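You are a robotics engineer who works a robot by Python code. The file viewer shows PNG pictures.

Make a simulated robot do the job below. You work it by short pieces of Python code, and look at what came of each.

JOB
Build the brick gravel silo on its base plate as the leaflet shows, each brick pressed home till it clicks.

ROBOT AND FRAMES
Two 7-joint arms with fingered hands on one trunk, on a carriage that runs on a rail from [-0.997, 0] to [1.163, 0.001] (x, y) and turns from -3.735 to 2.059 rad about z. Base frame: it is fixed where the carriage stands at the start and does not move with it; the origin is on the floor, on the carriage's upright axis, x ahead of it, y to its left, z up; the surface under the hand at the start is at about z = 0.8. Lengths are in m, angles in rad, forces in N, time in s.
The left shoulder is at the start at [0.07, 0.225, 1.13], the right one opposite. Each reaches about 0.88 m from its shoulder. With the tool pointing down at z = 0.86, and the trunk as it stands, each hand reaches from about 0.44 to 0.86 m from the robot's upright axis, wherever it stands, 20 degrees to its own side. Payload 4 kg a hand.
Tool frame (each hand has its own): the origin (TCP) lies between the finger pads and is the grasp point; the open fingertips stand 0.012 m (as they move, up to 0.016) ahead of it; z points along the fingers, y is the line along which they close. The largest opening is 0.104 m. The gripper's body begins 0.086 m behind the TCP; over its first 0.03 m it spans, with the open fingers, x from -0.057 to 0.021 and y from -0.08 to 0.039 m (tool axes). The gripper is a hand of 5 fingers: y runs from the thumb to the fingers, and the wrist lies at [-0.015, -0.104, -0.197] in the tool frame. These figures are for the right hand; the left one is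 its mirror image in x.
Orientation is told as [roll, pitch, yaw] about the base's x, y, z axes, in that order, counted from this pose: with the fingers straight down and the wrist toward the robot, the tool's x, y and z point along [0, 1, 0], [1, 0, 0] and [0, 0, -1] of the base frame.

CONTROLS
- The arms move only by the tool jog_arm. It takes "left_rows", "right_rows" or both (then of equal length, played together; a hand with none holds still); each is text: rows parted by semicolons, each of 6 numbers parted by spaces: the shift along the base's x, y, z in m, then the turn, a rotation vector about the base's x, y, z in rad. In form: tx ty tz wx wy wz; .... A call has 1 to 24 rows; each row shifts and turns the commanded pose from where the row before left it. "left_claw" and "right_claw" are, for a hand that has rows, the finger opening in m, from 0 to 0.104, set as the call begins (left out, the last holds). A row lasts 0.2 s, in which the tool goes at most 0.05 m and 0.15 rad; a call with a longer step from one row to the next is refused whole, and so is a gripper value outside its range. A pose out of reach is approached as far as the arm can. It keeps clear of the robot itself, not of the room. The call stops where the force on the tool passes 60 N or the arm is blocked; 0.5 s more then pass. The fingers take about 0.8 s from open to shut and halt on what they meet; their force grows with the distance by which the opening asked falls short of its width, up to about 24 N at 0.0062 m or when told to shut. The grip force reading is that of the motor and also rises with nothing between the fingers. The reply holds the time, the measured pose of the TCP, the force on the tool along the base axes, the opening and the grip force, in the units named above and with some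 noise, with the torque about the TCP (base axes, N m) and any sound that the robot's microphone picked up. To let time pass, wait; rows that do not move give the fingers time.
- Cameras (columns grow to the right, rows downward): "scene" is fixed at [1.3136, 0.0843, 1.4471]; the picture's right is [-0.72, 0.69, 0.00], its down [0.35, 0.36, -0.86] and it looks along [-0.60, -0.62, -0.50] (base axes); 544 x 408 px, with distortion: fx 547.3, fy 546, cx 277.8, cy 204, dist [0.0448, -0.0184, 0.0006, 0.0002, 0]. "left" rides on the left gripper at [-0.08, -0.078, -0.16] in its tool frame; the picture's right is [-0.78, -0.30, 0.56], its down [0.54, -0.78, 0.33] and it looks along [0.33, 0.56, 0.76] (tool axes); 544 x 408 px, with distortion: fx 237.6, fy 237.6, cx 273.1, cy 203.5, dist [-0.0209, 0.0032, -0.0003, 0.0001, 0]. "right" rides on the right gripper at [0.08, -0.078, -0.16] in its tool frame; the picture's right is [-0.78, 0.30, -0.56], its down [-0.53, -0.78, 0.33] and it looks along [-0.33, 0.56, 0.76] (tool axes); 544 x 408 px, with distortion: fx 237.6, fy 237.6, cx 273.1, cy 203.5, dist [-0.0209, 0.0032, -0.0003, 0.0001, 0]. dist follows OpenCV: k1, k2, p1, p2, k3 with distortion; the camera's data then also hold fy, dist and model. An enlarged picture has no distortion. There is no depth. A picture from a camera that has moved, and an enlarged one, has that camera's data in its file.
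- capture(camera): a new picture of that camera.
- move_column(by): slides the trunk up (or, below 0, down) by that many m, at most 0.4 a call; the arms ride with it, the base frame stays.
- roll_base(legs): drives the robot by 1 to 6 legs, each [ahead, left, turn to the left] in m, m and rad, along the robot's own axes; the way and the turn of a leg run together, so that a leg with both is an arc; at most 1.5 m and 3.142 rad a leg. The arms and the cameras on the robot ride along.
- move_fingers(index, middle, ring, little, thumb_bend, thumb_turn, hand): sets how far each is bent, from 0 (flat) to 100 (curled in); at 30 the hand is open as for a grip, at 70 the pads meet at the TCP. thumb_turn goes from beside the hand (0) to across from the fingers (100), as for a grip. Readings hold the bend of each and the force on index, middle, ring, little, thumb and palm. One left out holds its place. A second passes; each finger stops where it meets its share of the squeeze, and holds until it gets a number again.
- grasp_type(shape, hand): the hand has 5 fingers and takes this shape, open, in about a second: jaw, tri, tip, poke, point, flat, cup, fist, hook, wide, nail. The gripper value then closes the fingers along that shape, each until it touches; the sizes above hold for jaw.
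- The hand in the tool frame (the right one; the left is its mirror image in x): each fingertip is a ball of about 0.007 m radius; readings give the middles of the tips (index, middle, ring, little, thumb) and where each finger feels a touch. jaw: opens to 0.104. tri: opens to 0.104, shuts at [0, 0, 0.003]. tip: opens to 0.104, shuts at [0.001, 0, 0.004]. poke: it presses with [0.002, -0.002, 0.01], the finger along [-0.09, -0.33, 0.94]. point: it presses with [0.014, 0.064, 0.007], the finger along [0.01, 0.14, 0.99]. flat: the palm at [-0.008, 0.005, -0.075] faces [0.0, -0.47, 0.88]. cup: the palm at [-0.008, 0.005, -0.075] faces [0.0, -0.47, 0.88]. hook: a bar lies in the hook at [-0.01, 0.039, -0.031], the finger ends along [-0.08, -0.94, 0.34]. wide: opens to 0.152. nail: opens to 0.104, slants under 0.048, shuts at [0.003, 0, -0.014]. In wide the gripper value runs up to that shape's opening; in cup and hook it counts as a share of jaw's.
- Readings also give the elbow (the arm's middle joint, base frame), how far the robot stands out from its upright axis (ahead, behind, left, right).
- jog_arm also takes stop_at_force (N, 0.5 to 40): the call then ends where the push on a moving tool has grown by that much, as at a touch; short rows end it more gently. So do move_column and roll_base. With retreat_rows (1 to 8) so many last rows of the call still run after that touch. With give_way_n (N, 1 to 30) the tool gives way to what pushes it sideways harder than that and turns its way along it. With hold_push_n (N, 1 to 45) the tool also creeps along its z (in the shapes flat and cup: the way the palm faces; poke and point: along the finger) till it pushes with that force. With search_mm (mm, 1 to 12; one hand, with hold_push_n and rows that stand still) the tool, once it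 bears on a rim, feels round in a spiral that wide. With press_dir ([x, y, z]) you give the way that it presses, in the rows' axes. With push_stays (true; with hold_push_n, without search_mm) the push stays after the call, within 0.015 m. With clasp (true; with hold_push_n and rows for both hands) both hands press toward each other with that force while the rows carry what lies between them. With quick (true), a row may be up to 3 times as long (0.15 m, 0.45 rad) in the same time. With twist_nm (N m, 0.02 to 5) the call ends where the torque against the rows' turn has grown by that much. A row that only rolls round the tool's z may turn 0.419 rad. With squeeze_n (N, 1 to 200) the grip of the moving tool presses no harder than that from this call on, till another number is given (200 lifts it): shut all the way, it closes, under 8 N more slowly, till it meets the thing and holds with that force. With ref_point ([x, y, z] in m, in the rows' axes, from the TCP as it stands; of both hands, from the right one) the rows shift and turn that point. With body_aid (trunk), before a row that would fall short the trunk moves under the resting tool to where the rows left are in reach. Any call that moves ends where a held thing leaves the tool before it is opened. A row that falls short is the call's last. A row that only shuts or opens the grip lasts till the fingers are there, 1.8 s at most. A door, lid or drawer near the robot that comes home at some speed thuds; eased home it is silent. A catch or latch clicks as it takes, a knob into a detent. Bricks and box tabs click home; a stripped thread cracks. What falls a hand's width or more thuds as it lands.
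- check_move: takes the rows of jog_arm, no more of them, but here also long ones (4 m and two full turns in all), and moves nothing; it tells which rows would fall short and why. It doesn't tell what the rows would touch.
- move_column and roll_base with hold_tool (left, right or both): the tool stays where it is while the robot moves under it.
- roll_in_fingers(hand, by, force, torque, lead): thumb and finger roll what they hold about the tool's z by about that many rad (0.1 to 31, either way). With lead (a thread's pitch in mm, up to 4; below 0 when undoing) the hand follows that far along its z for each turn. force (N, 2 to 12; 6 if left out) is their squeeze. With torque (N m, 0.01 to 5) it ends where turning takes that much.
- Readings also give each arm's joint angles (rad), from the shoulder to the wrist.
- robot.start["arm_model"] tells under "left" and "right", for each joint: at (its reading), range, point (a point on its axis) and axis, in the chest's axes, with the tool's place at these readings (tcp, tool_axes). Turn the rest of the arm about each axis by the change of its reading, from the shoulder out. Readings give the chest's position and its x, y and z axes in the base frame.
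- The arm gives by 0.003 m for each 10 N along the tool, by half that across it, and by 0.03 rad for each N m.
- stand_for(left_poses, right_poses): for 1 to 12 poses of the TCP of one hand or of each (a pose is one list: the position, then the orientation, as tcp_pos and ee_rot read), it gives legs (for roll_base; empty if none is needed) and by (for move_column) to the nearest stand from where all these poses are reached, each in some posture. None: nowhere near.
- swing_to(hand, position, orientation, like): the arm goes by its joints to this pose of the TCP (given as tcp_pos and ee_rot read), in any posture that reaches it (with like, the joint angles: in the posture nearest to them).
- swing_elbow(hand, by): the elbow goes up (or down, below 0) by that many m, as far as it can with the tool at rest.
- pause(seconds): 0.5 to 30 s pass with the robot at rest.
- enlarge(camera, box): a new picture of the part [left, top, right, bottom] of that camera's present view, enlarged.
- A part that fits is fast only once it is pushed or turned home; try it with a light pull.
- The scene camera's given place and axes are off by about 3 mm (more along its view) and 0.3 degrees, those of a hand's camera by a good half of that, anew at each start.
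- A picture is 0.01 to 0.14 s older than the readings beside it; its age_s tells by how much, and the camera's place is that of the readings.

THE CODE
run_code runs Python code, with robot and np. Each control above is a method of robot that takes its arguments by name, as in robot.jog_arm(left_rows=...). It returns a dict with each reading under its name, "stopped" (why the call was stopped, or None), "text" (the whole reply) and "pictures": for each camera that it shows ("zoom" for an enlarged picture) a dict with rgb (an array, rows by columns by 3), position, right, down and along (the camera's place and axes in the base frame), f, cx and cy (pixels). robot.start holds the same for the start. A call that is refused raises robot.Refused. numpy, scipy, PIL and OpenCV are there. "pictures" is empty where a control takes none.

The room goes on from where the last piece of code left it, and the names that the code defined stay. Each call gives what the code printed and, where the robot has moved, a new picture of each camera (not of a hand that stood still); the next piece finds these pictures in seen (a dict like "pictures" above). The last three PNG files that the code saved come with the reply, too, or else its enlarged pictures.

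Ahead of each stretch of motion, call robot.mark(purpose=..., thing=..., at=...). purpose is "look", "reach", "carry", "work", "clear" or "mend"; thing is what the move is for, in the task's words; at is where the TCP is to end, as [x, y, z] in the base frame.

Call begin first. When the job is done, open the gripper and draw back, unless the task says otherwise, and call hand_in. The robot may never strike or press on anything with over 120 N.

Request:
begin()

```text
The code runs in /workdir/runs/start0.
clock: 0.0
left_tcp_pos: [0.5779, -0.0675, 1.0971]
left_ee_rot: [-0.001, -0.001, 0.001]
left_wrist_force: [-0.2, -0.6, 0.4]
left_moment: [-0.02, 0.0, 0.0]
left_finger_gap: 0.1036
left_grasp_force: 0.1
left_shape: jaw
left_bend: [30.0, 30.0, 30.0, 30.0, 30.0, 97.0]
left_finger forces: [0.0, 0.0, 0.0, 0.1, 0.0, 0.0]
left_fingertips: [[-0.0061, 0.0579, 0.0033], [0.0115, 0.0584, 0.0041], [0.0279, 0.06, 0.0008], [0.0435, 0.0577, -0.0185], [-0.0004, -0.0587, 0.0025]]
left_joint angles: [1.426, -0.063, -0.852, 1.471, 0.583, -2.011, 0.983]
left_elbow: [0.4062, 0.1852, 1.0931]
right_tcp_pos: [0.3507, -0.4615, 1.0177]
right_ee_rot: [0.001, 0.002, 0.001]
right_wrist_force: [0.4, -0.2, 0.2]
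right_moment: [0.01, 0.01, -0.03]
right_finger_gap: 0.1036
right_grasp_force: 0.1
right_shape: jaw
right_bend: [30.0, 30.0, 30.0, 30.0, 30.0, 97.0]
right_finger forces: [0.0, 0.1, 0.1, 0.1, 0.0, 0.1]
right_fingertips: [[0.0062, 0.0577, 0.0032], [-0.0106, 0.0583, 0.0035], [-0.0279, 0.0591, 0.0006], [-0.0433, 0.0574, -0.0188], [-0.0001, -0.0594, 0.002]]
right_joint angles: [0.637, 2.353, -0.815, 2.257, 1.991, -0.553, 0.099]
right_elbow: [-0.0549, -0.4736, 1.321]
trunk travel left (down, up): [-0.625, 0.315]
robot x, y, heading: [-0.002, 0.0009, -0.001]
stands out: [1.383, 1.217, 0.287, 0.552]
chest position: [0.0009, 0.0003, 1.13]
chest axes: [[1.0, 0.0, 0.0], [0.0, 1.0, 0.0], [0.0, 0.0, 1.0]]
at 0 s; pictures: scene, right, left
```

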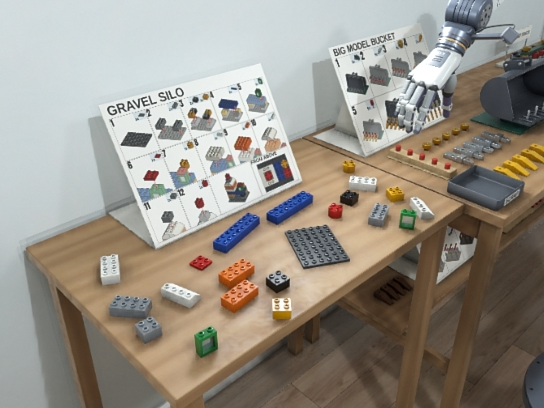

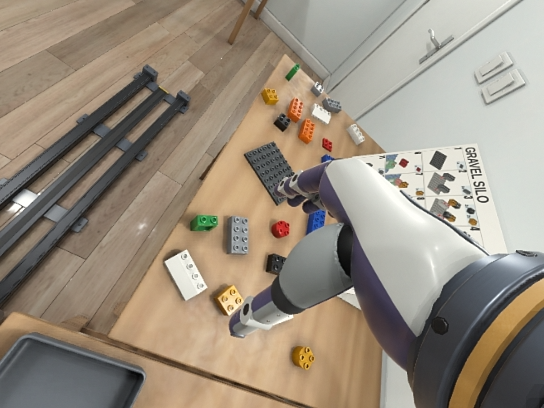

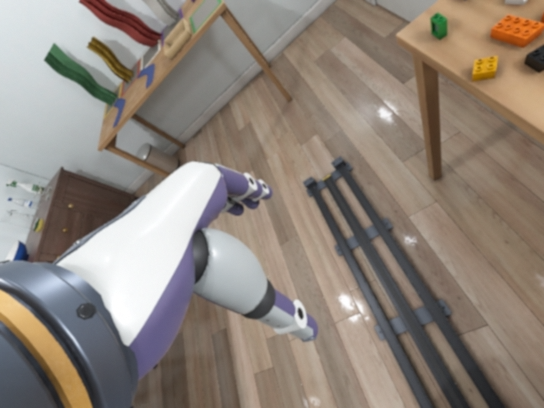

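```python
import json
from PIL import Image
print({k:(v if k not in('pictures',) else list(v.keys())) for k,v in robot.start.items() if k!='text'})
for c,p in robot.start['pictures'].items():
    print(c,{k:v for k,v in p.items() if k!='rgb'})
r=robot.enlarge(camera='scene',box=[90,55,310,255])
p=r['pictures']['zoom']; print({k:v for k,v in p.items() if k!='rgb'}, p['rgb'].shape)
```

```text
{'stopped': None, 'clock': 0.0, 'left_tcp_pos': [0.5779, -0.0675, 1.0971], 'left_ee_rot': [-0.001, -0.001, 0.001], 'left_wrist_force': [-0.2, -0.6, 0.4], 'left_moment': [-0.02, 0.0, 0.0], 'left_finger_gap': 0.1036, 'left_grasp_force': 0.1, 'left_shape': 'jaw', 'left_bend': [30.0, 30.0, 30.0, 30.0, 30.0, 97.0], 'left_finger forces': [0.0, 0.0, 0.0, 0.1, 0.0, 0.0], 'left_fingertips': [[-0.0061, 0.0579, 0.0033], [0.0115, 0.0584, 0.0041], [0.0279, 0.06, 0.0008], [0.0435, 0.0577, -0.0185], [-0.0004, -0.0587, 0.0025]], 'left_joint angles': [1.426, -0.063, -0.852, 1.471, 0.583, -2.011, 0.983], 'left_elbow': [0.4062, 0.1852, 1.0931], 'right_tcp_pos': [0.3507, -0.4615, 1.0177], 'right_ee_rot': [0.001, 0.002, 0.001], 'right_wrist_force': [0.4, -0.2, 0.2], 'right_moment': [0.01, 0.01, -0.03], 'right_finger_gap': 0.1036, 'right_grasp_force': 0.1, 'right_shape': 'jaw', 'right_bend': [30.0, 30.0, 30.0, 30.0, 30.0, 97.0], 'right_finger forces': [0.0, 0.1, 0.1, 0.1, 0.0, 0.1], 'right_fingertips': [[0.0062, 0.0577, 0.0032], [-0.0106, 0.0583, 0.0035], [-0.0279, 0.0591, 0.0006], [-0.0433, 0.0574, -0.0188], [-0.0001, -0.0594, 0.002]], 'right_joint angles': [0.637, 2.353, -0.815, 2.257, 1.991, -0.553, 0.099], 'right_elbow': [-0.0549, -0.4736, 1.321], 'trunk travel left (down, up)': [-0.625, 0.315], 'robot x, y, heading': [-0.002, 0.0009, -0.001], 'stands out': [1.383, 1.217, 0.287, 0.552], 'chest position':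 [0.0009, 0.0003, 1.13], 'chest axes': [[1.0, 0.0, 0.0], [0.0, 1.0, 0.0], [0.0, 0.0, 1.0]], 'pictures': ['scene', 'right', 'left'], 'arm_model': {'left': {'at': [1.42524, -0.06353, -0.8512, 1.47149, 0.58364, -2.0101, 0.98314], 'range': [[-1.15192, 2.96706], [-0.40143, 2.56563], [-2.56563, 2.56563], [0.03491, 2.51327], [-2.86234, 2.86234], [-2.00713, 2.00713], [-3.00197, 3.00197]], 'point': [[0.07, 0.155, 0.0], [0.07, 0.225, 0.0], [0.1707, 0.2185, -0.0148], [0.4067, 0.1884, -0.036], [0.4412, 0.1115, 0.0255], [0.4729, -0.0524, 0.165], [0.506, -0.0523, 0.1211]], 'axis': [[0.0, -1.0, 0.0], [0.1451, 0.0, 0.9894], [-0.9874, 0.0634, 0.1448], [-0.1505, -0.6578, -0.738], [-0.146, 0.7531, -0.6415], [-0.6644, -0.5551, -0.5004], [-0.6013, -0.0006, 0.799]], 'slides': [False, False, False, False, False, False, False], 'tcp': [0.5773, -0.0673, -0.0323], 'tool_axes': [[-0.001, 1.0, 0.0], [1.0, 0.001, -0.0006], [-0.0006, 0.0, -1.0]]}, 'right': {'at': [0.63687, 2.35358, -0.81577, 2.25689, 1.9916, -0.55292, 0.09913], 'range': [[-1.15192, 2.96706], [-0.40143, 2.56563], [-2.56563, 2.56563], [0.03491, 2.51327], [-2.86234, 2.86234], [-2.00713, 2.00713], [-3.00197, 3.00197]], 'point': [[0.07, -0.155, 0.0], [0.07, -0.225, 0.0], [0.0272, -0.2973, 0.0578], [-0.0555, -0.4763, 0.1926], [0.0441, -0.4885, 0.1639], [0.2464, -0.4772, 0.0845], [0.2795, -0.4772, 0.0405]], 'axis': [[0.0, -1.0, 0.0], [-0.8039, 0.0, -0.5947], [-0.4194, -0.709, 0.567], [0.2966, 0.4833, 0.8237], [0.9295, 0.0518, -0.3651], [0.0788, -0.9951, 0.0596], [0.6018, -0.0001, -0.7986]], 'slides': [False, False, False, False, False, False, False], 'tcp': [0.3508, -0.4623, -0.1128], 'tool_axes': [[0.0002, 1.0, 0.0], [1.0, -0.0002, 0.0], [0.0, 0.0, -1.0]]}}}
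scene {'position': array([1.3136, 0.0843, 1.4471]), 'right': array([-0.7196,  0.6944,  0.    ]), 'down': array([ 0.3499,  0.3626, -0.8638]), 'along': array([-0.5998, -0.6216, -0.5039]), 'f': 547.3, 'cx': 277.8, 'cy': 204.0, 'fy': 546.0, 'dist': array([ 0.0448, -0.0184,  0.0006,  0.0002,  0.    ]), 'model': 'radial', 'age_s': 0.101}
right {'position': array([ 0.2732, -0.3833,  1.1777]), 'right': array([ 0.294 , -0.7772,  0.5563]), 'down': array([-0.7774, -0.533 , -0.3339]), 'along': array([ 0.556 , -0.3343, -0.761 ]), 'f': 237.6, 'cx': 273.1, 'cy': 203.5, 'fy': 237.6, 'dist': array([-0.0209,  0.0032, -0.0003,  0.0001,  0.    ]), 'model': 'radial', 'age_s': 0.041}
left {'position': array([ 0.5017, -0.148 ,  1.2573]), 'right': array([-0.2962, -0.7766, -0.556 ]), 'down': array([-0.7778,  0.534 , -0.3315]), 'along': array([ 0.5543,  0.3342, -0.7622]), 'f': 237.6, 'cx': 273.1, 'cy': 203.5, 'fy': 237.6, 'dist': array([-0.0209,  0.0032, -0.0003,  0.0001,  0.    ]), 'model': 'radial', 'age_s': 0.029}
{'position': array([1.3136, 0.0843, 1.4471]), 'right': array([-0.7196,  0.6944,  0.    ]), 'down': array([ 0.3499,  0.3626, -0.8638]), 'along': array([-0.5998, -0.6216, -0.5039]), 'f': 1121.0, 'cx': 430.3, 'cy': 304.9, 'age_s': 0.101} (410, 544, 3)
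at 0 s; pictures: 002_zoom.png
```

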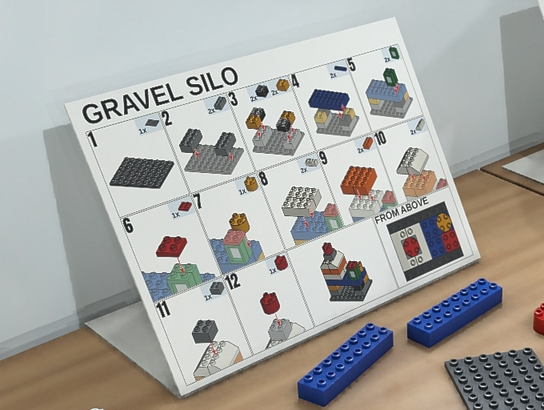

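```python
import cv2, os
def zoom(cam,box):
    return robot.enlarge(camera=cam,box=[int(round(b)) for b in box])['pictures']['zoom']
def save(arr,name):
    Image.fromarray(np.asarray(arr).astype(np.uint8)).save(name)
Z={}
def zc(cam,cx,cy,w=90):
    h=w*408/544
    return zoom(cam,[cx-w/2,cy-h/2,cx+w/2,cy+h/2])
for i,(cx,cy) in enumerate([(155,130),(205,115),(245,100)]):
    Z[i]=zc('scene',cx,cy)
    im=cv2.resize(Z[i]['rgb'],None,fx=2,fy=2,interpolation=cv2.INTER_CUBIC)
    save(im,f'z{i}.png')
```

```text
at 0 s; pictures: z0.png, z1.png, z2.png
```

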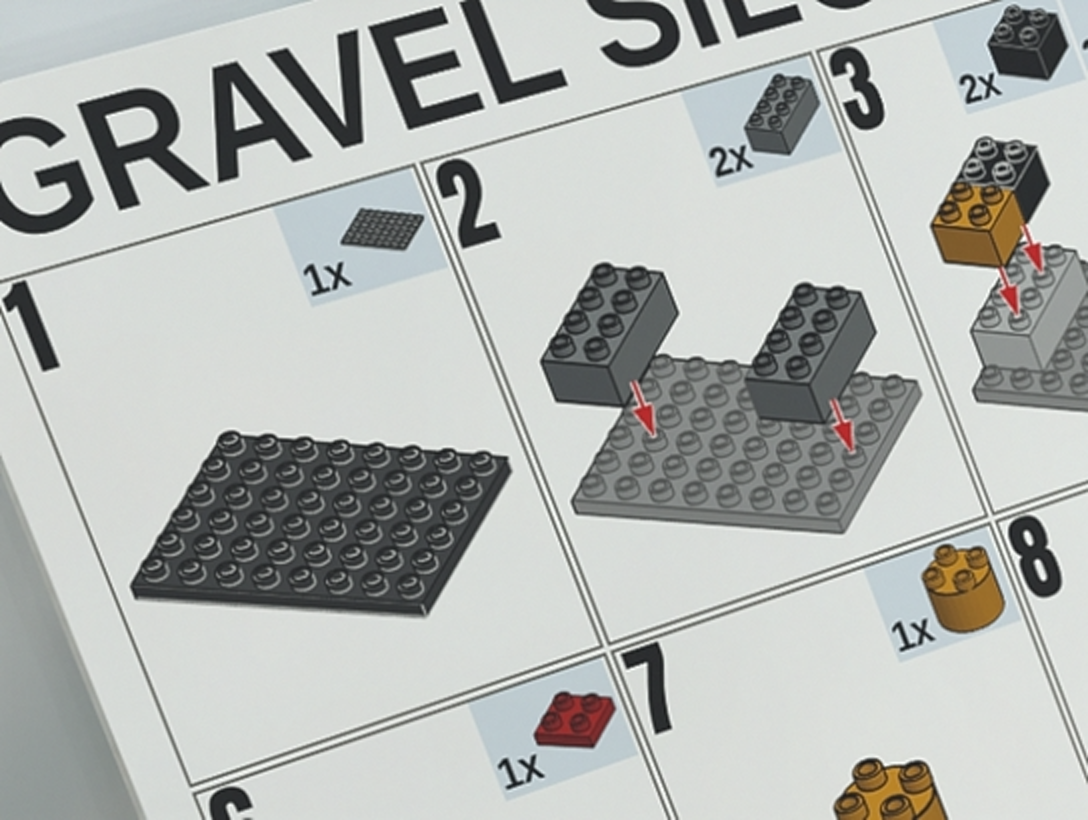

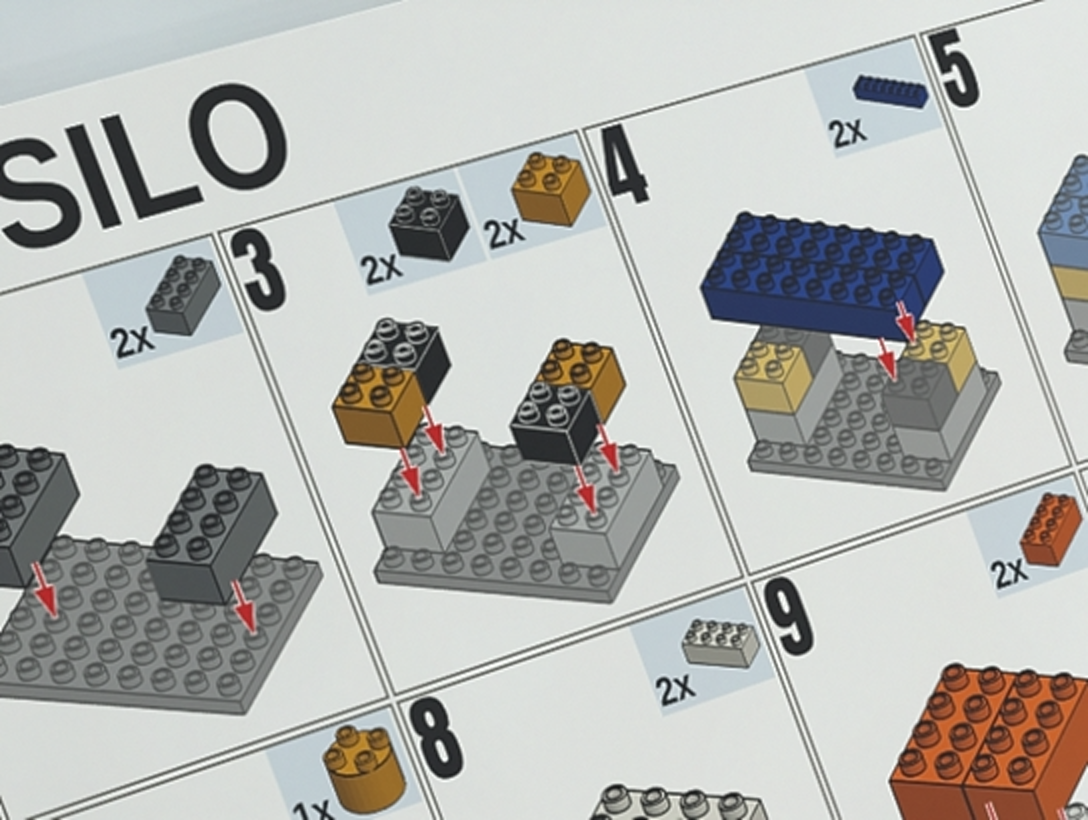

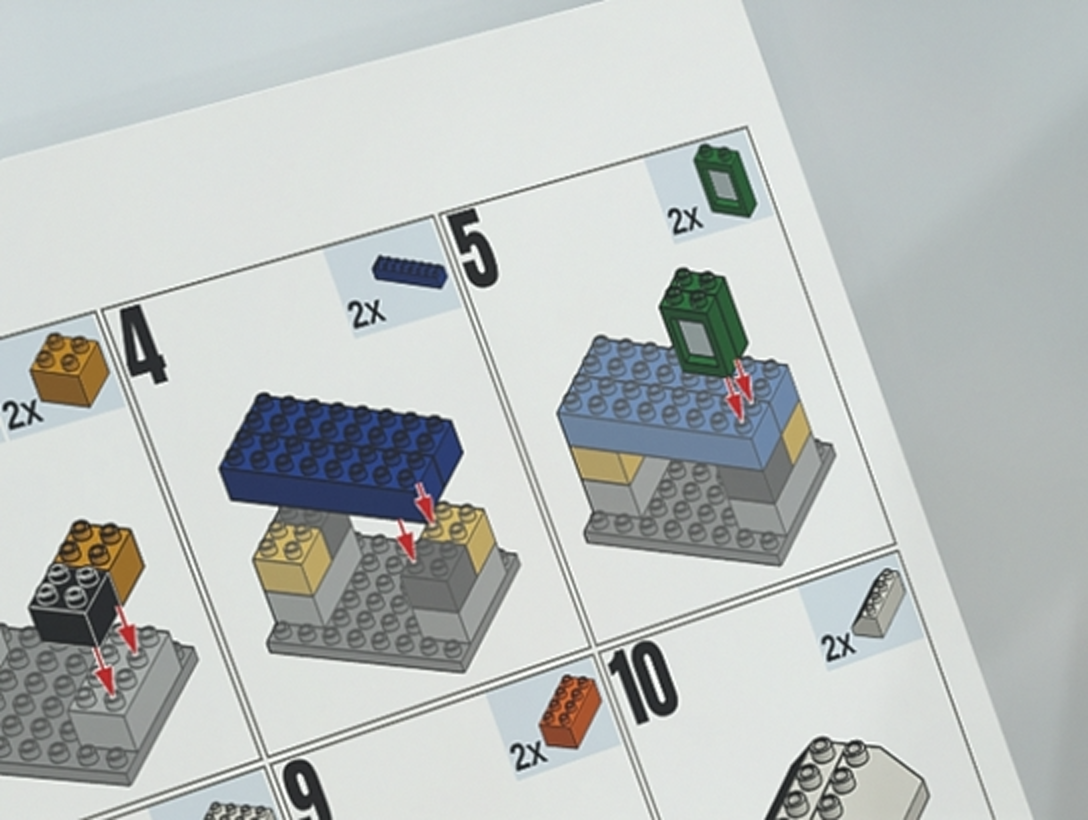

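```python
for i,(cx,cy) in enumerate([(168,175),(218,158),(256,142)]):
    Z[3+i]=zc('scene',cx,cy)
    im=cv2.resize(Z[3+i]['rgb'],None,fx=2,fy=2,interpolation=cv2.INTER_CUBIC)
    save(im,f'z{3+i}.png')
```

```text
at 0 s; pictures: z3.png, z4.png, z5.png
```

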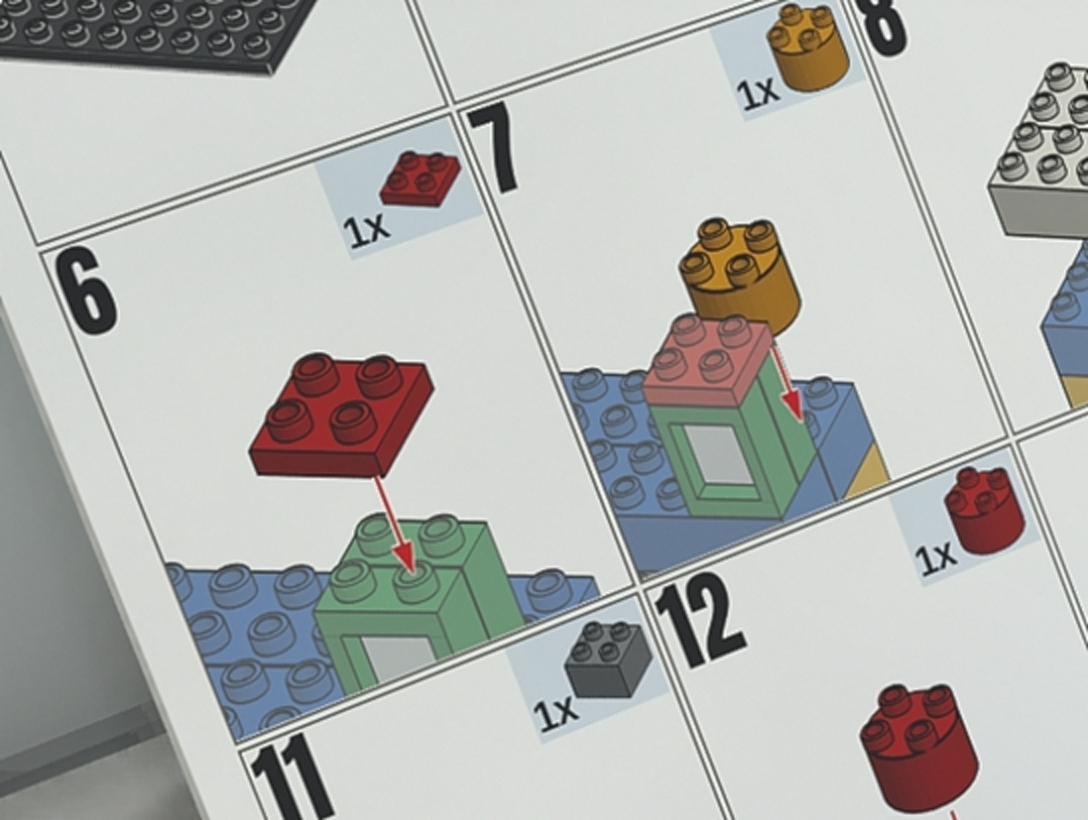

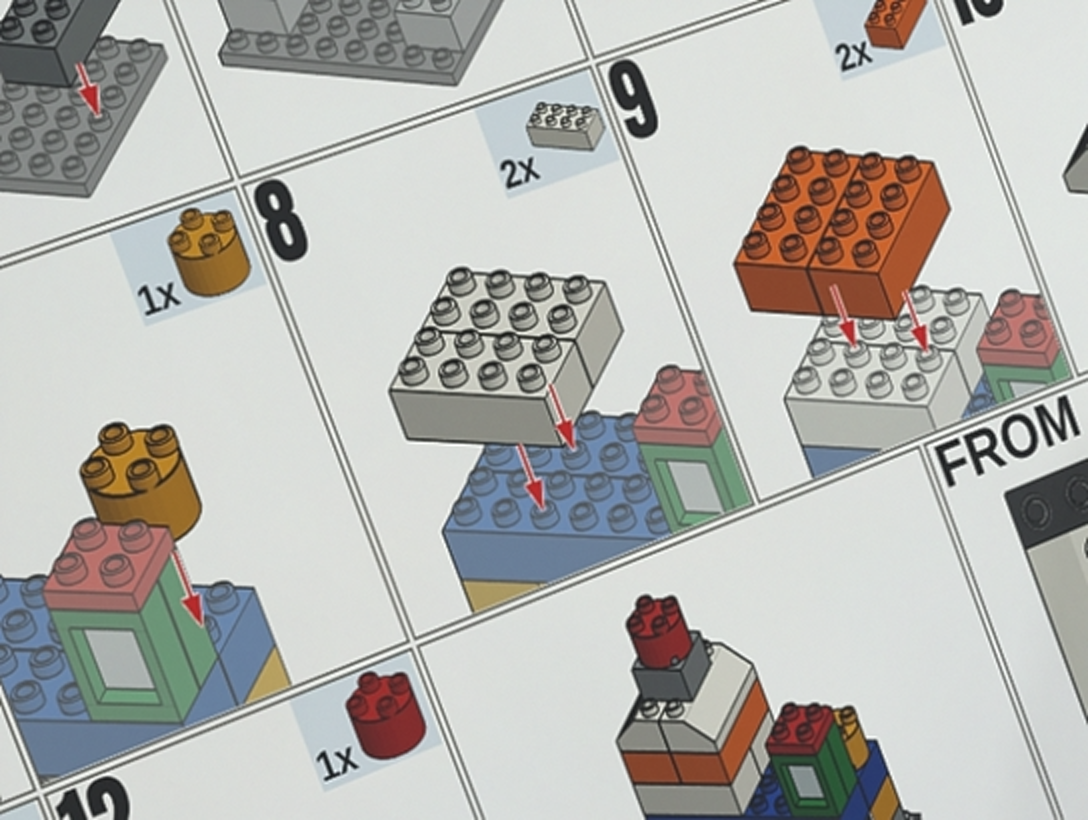

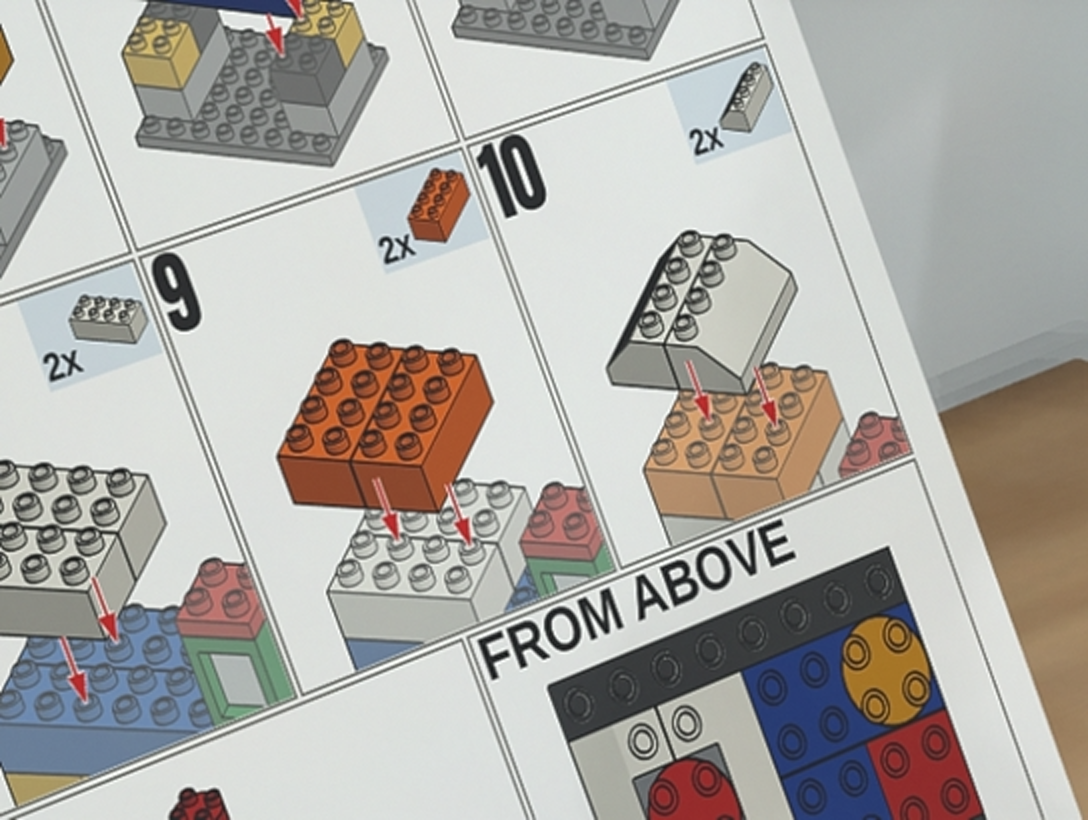

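```python
for i,(cx,cy) in enumerate([(185,212),(235,192),(268,178)]):
    Z[6+i]=zc('scene',cx,cy)
    im=cv2.resize(Z[6+i]['rgb'],None,fx=2,fy=2,interpolation=cv2.INTER_CUBIC)
    save(im,f'z{6+i}.png')
```

```text
at 0 s; pictures: z6.png, z7.png, z8.png
```

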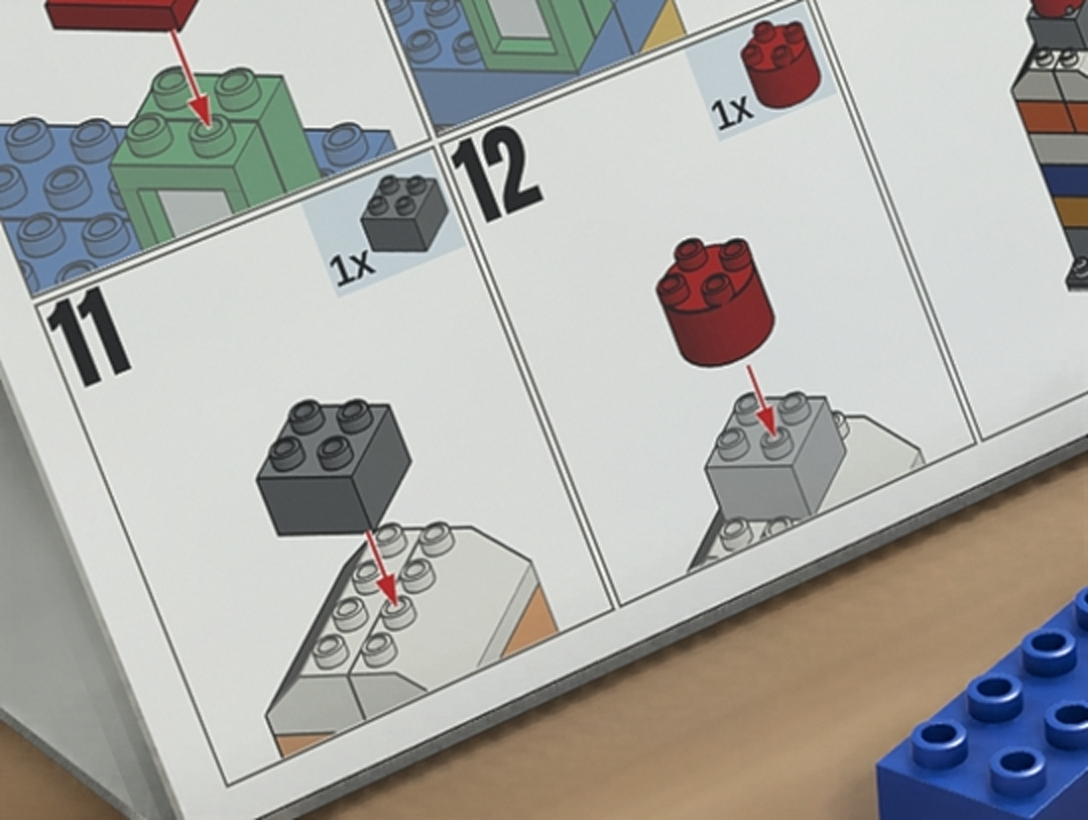

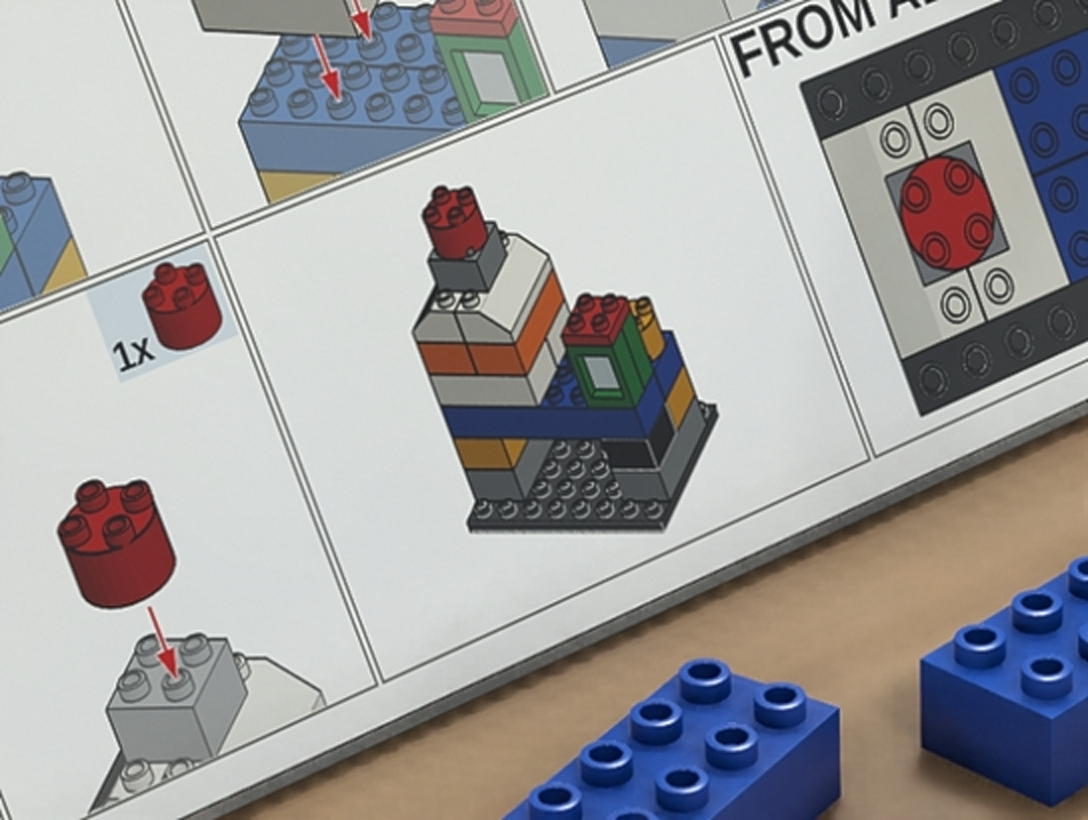

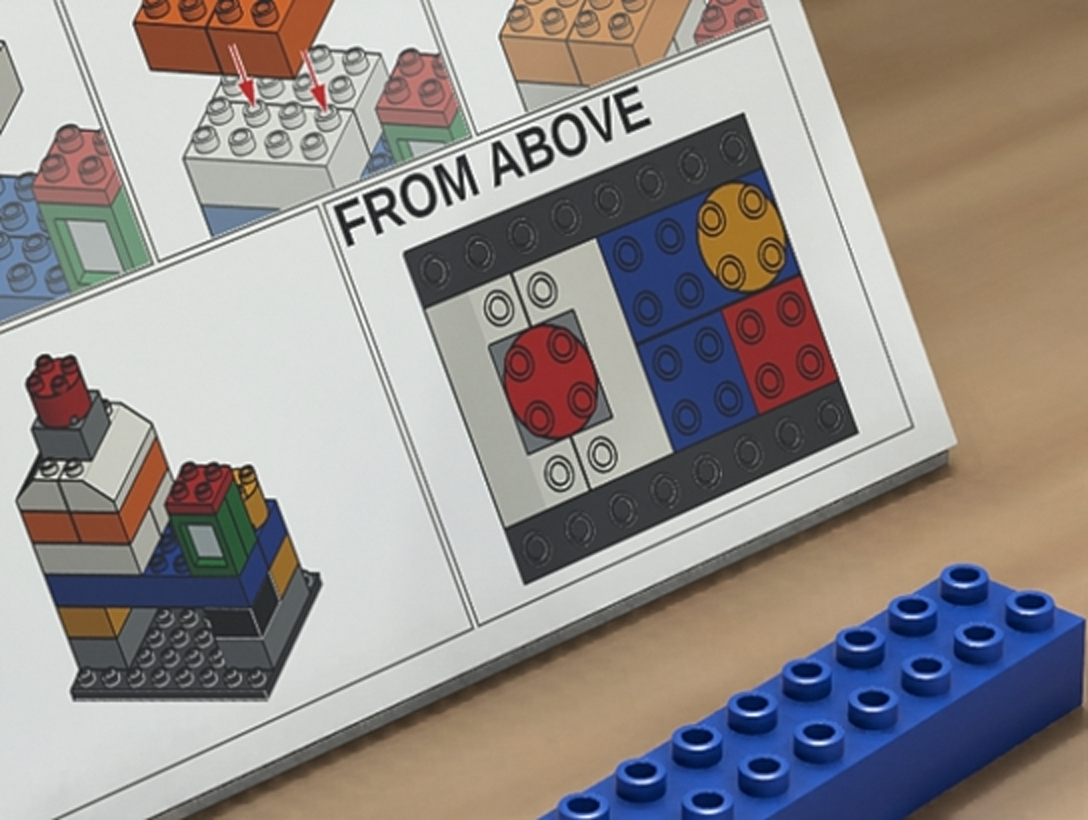

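```python
def show(z,name,s=2):
    im=cv2.resize(z['rgb'],None,fx=s,fy=s,interpolation=cv2.INTER_CUBIC); save(im,name)
A=zc('scene',160,300,150); show(A,'a.png')
B=zc('scene',270,260,170); show(B,'b.png')
C=zc('scene',375,200,130); show(C,'c.png')
```

```text
at 0 s; pictures: a.png, b.png, c.png
```

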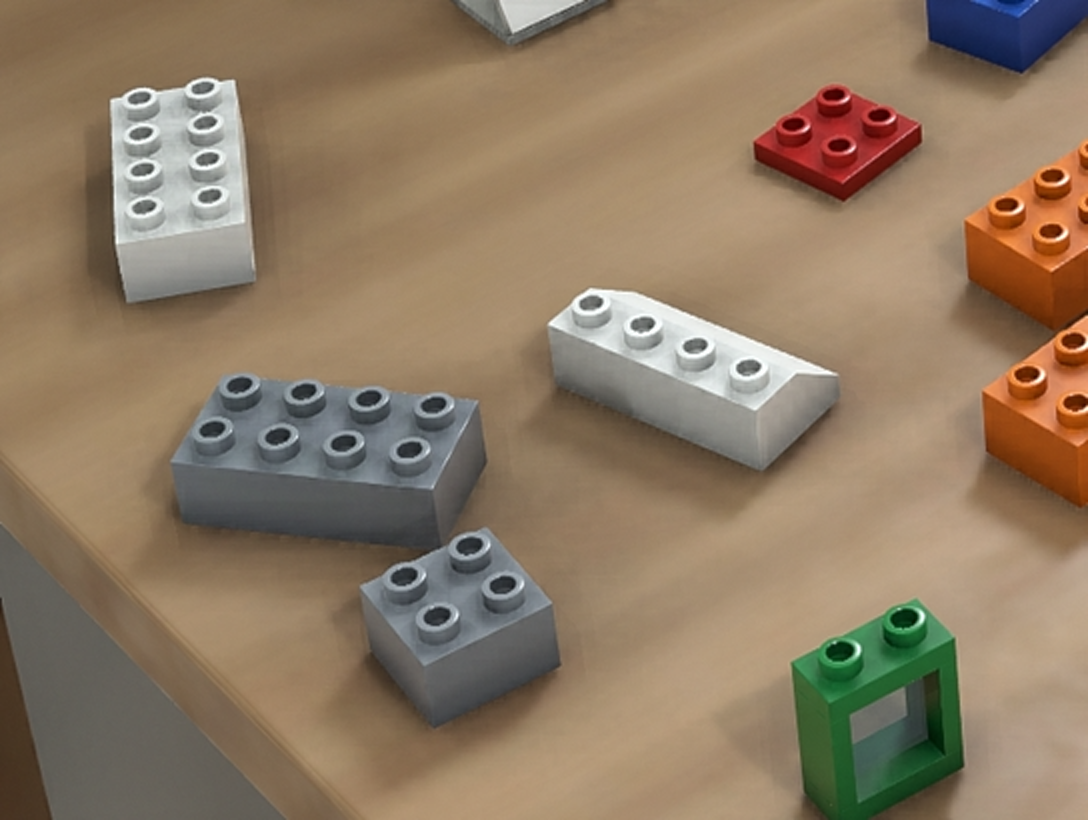

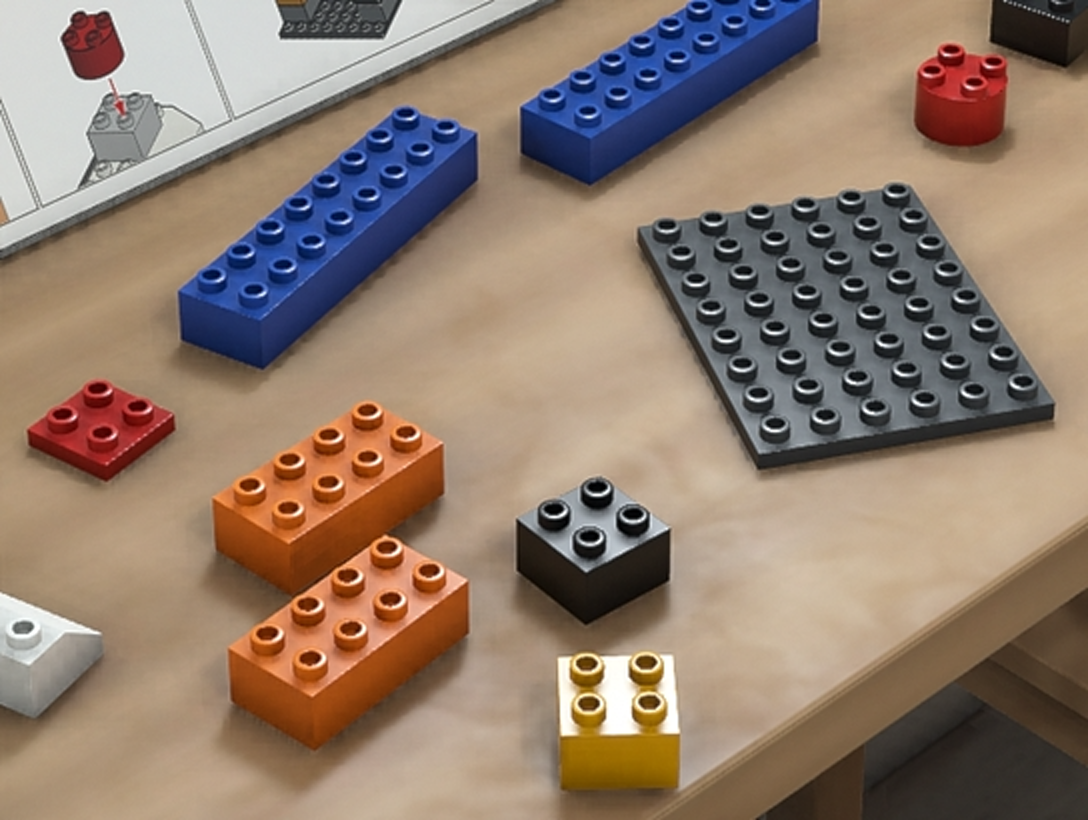

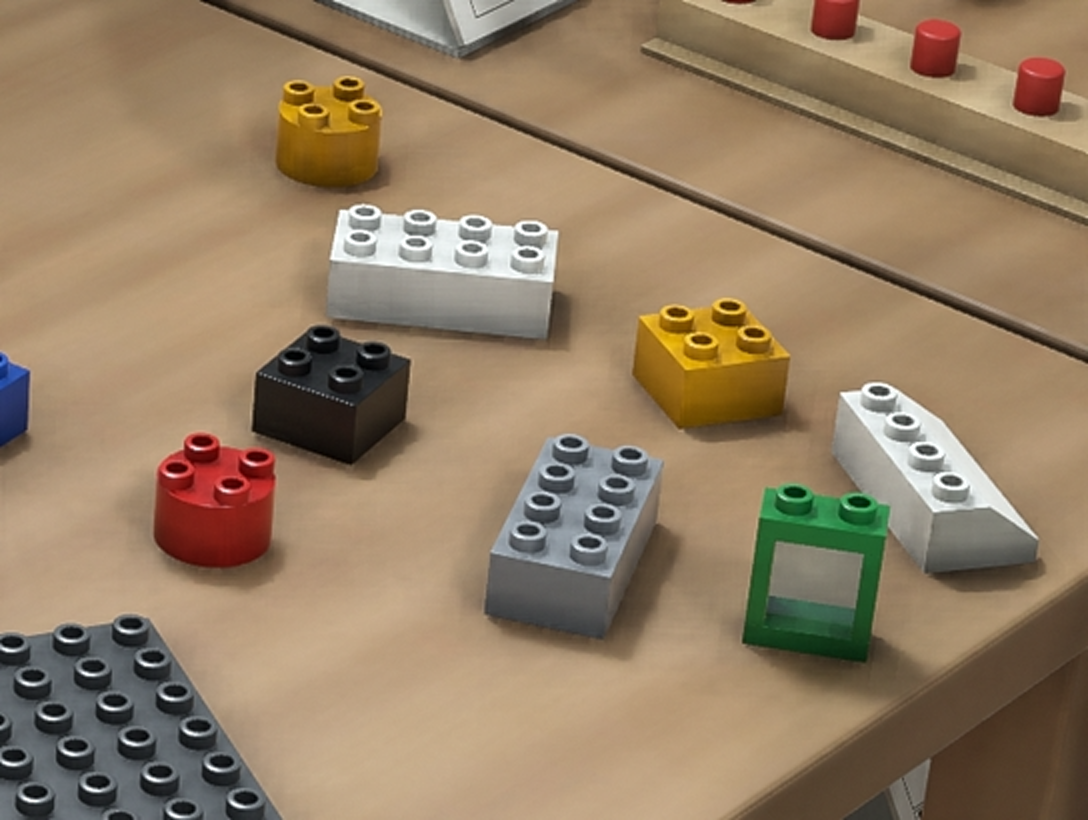

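```python
import time
print(os.cpu_count())
from scipy.spatial.transform import Rotation as Rot
from scipy.optimize import least_squares
def camR(p): 
    M=np.array([p['right'],p['down'],p['along']],float); U,_,Vt=np.linalg.svd(M); return U@Vt
def ray(p,u,v):
    if 'dist' in p and p['dist'] is not None:
        K=np.array([[p['f'],0,p['cx']],[0,p.get('fy',p['f']),p['cy']],[0,0,1]])
        x,y=cv2.undistortPoints(np.array([[[u,v]]],float),K,np.array(p['dist']))[0,0]
    else: x,y=(u-p['cx'])/p['f'],(v-p['cy'])/p['f']
    d=camR(p).T@np.array([x,y,1.]); return np.array(p['position']),d/np.linalg.norm(d)
def onz(p,u,v,z):
    o,d=ray(p,u,v); return o+d*(z-o[2])/d[2]
for (u,v) in [(665,227),(897,191),(1023,382),(774,425)]:
    print(onz(B,u/2,v/2,0.811))
R1=zoom('right',[160,130,340,300]); show(R1,'a.png')
R2=zoom('right',[245,50,375,170]); show(R2,'b.png')
L1=zoom('left',[410,0,544,100]); show(L1,'c.png')
for z in (R1,R2,L1): print({k:v for k,v in z.items() if k!='rgb'}, z['rgb'].shape)
```

```text
2
[ 0.61986832 -0.60050086  0.811     ]
[ 0.54785697 -0.56184977  0.811     ]
[ 0.60207211 -0.4612356   0.811     ]
[ 0.67391098 -0.49946232  0.811     ]
{'position': array([ 0.2732, -0.3833,  1.1777]), 'right': array([ 0.294 , -0.7772,  0.5563]), 'down': array([-0.7774, -0.533 , -0.3339]), 'along': array([ 0.556 , -0.3343, -0.761 ]), 'f': 568.2, 'cx': 327.8, 'cy': 176.8, 'age_s': 0.041} (410, 544, 3)
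{'position': array([ 0.2732, -0.3833,  1.1777]), 'right': array([ 0.294 , -0.7772,  0.5563]), 'down': array([-0.7774, -0.533 , -0.3339]), 'along': array([ 0.556 , -0.3343, -0.761 ]), 'f': 800.0, 'cx': 146.1, 'cy': 522.4, 'age_s': 0.041} (410, 544, 3)
{'position': array([ 0.5017, -0.148 ,  1.2573]), 'right': array([-0.2962, -0.7766, -0.556 ]), 'down': array([-0.7778,  0.534 , -0.3315]), 'along': array([ 0.5543,  0.3342, -0.7622]), 'f': 917.8, 'cx': -534.1, 'cy': 811.2, 'age_s': 0.029} (410, 544, 3)
at 0 s; pictures: a.png, b.png, c.png
```

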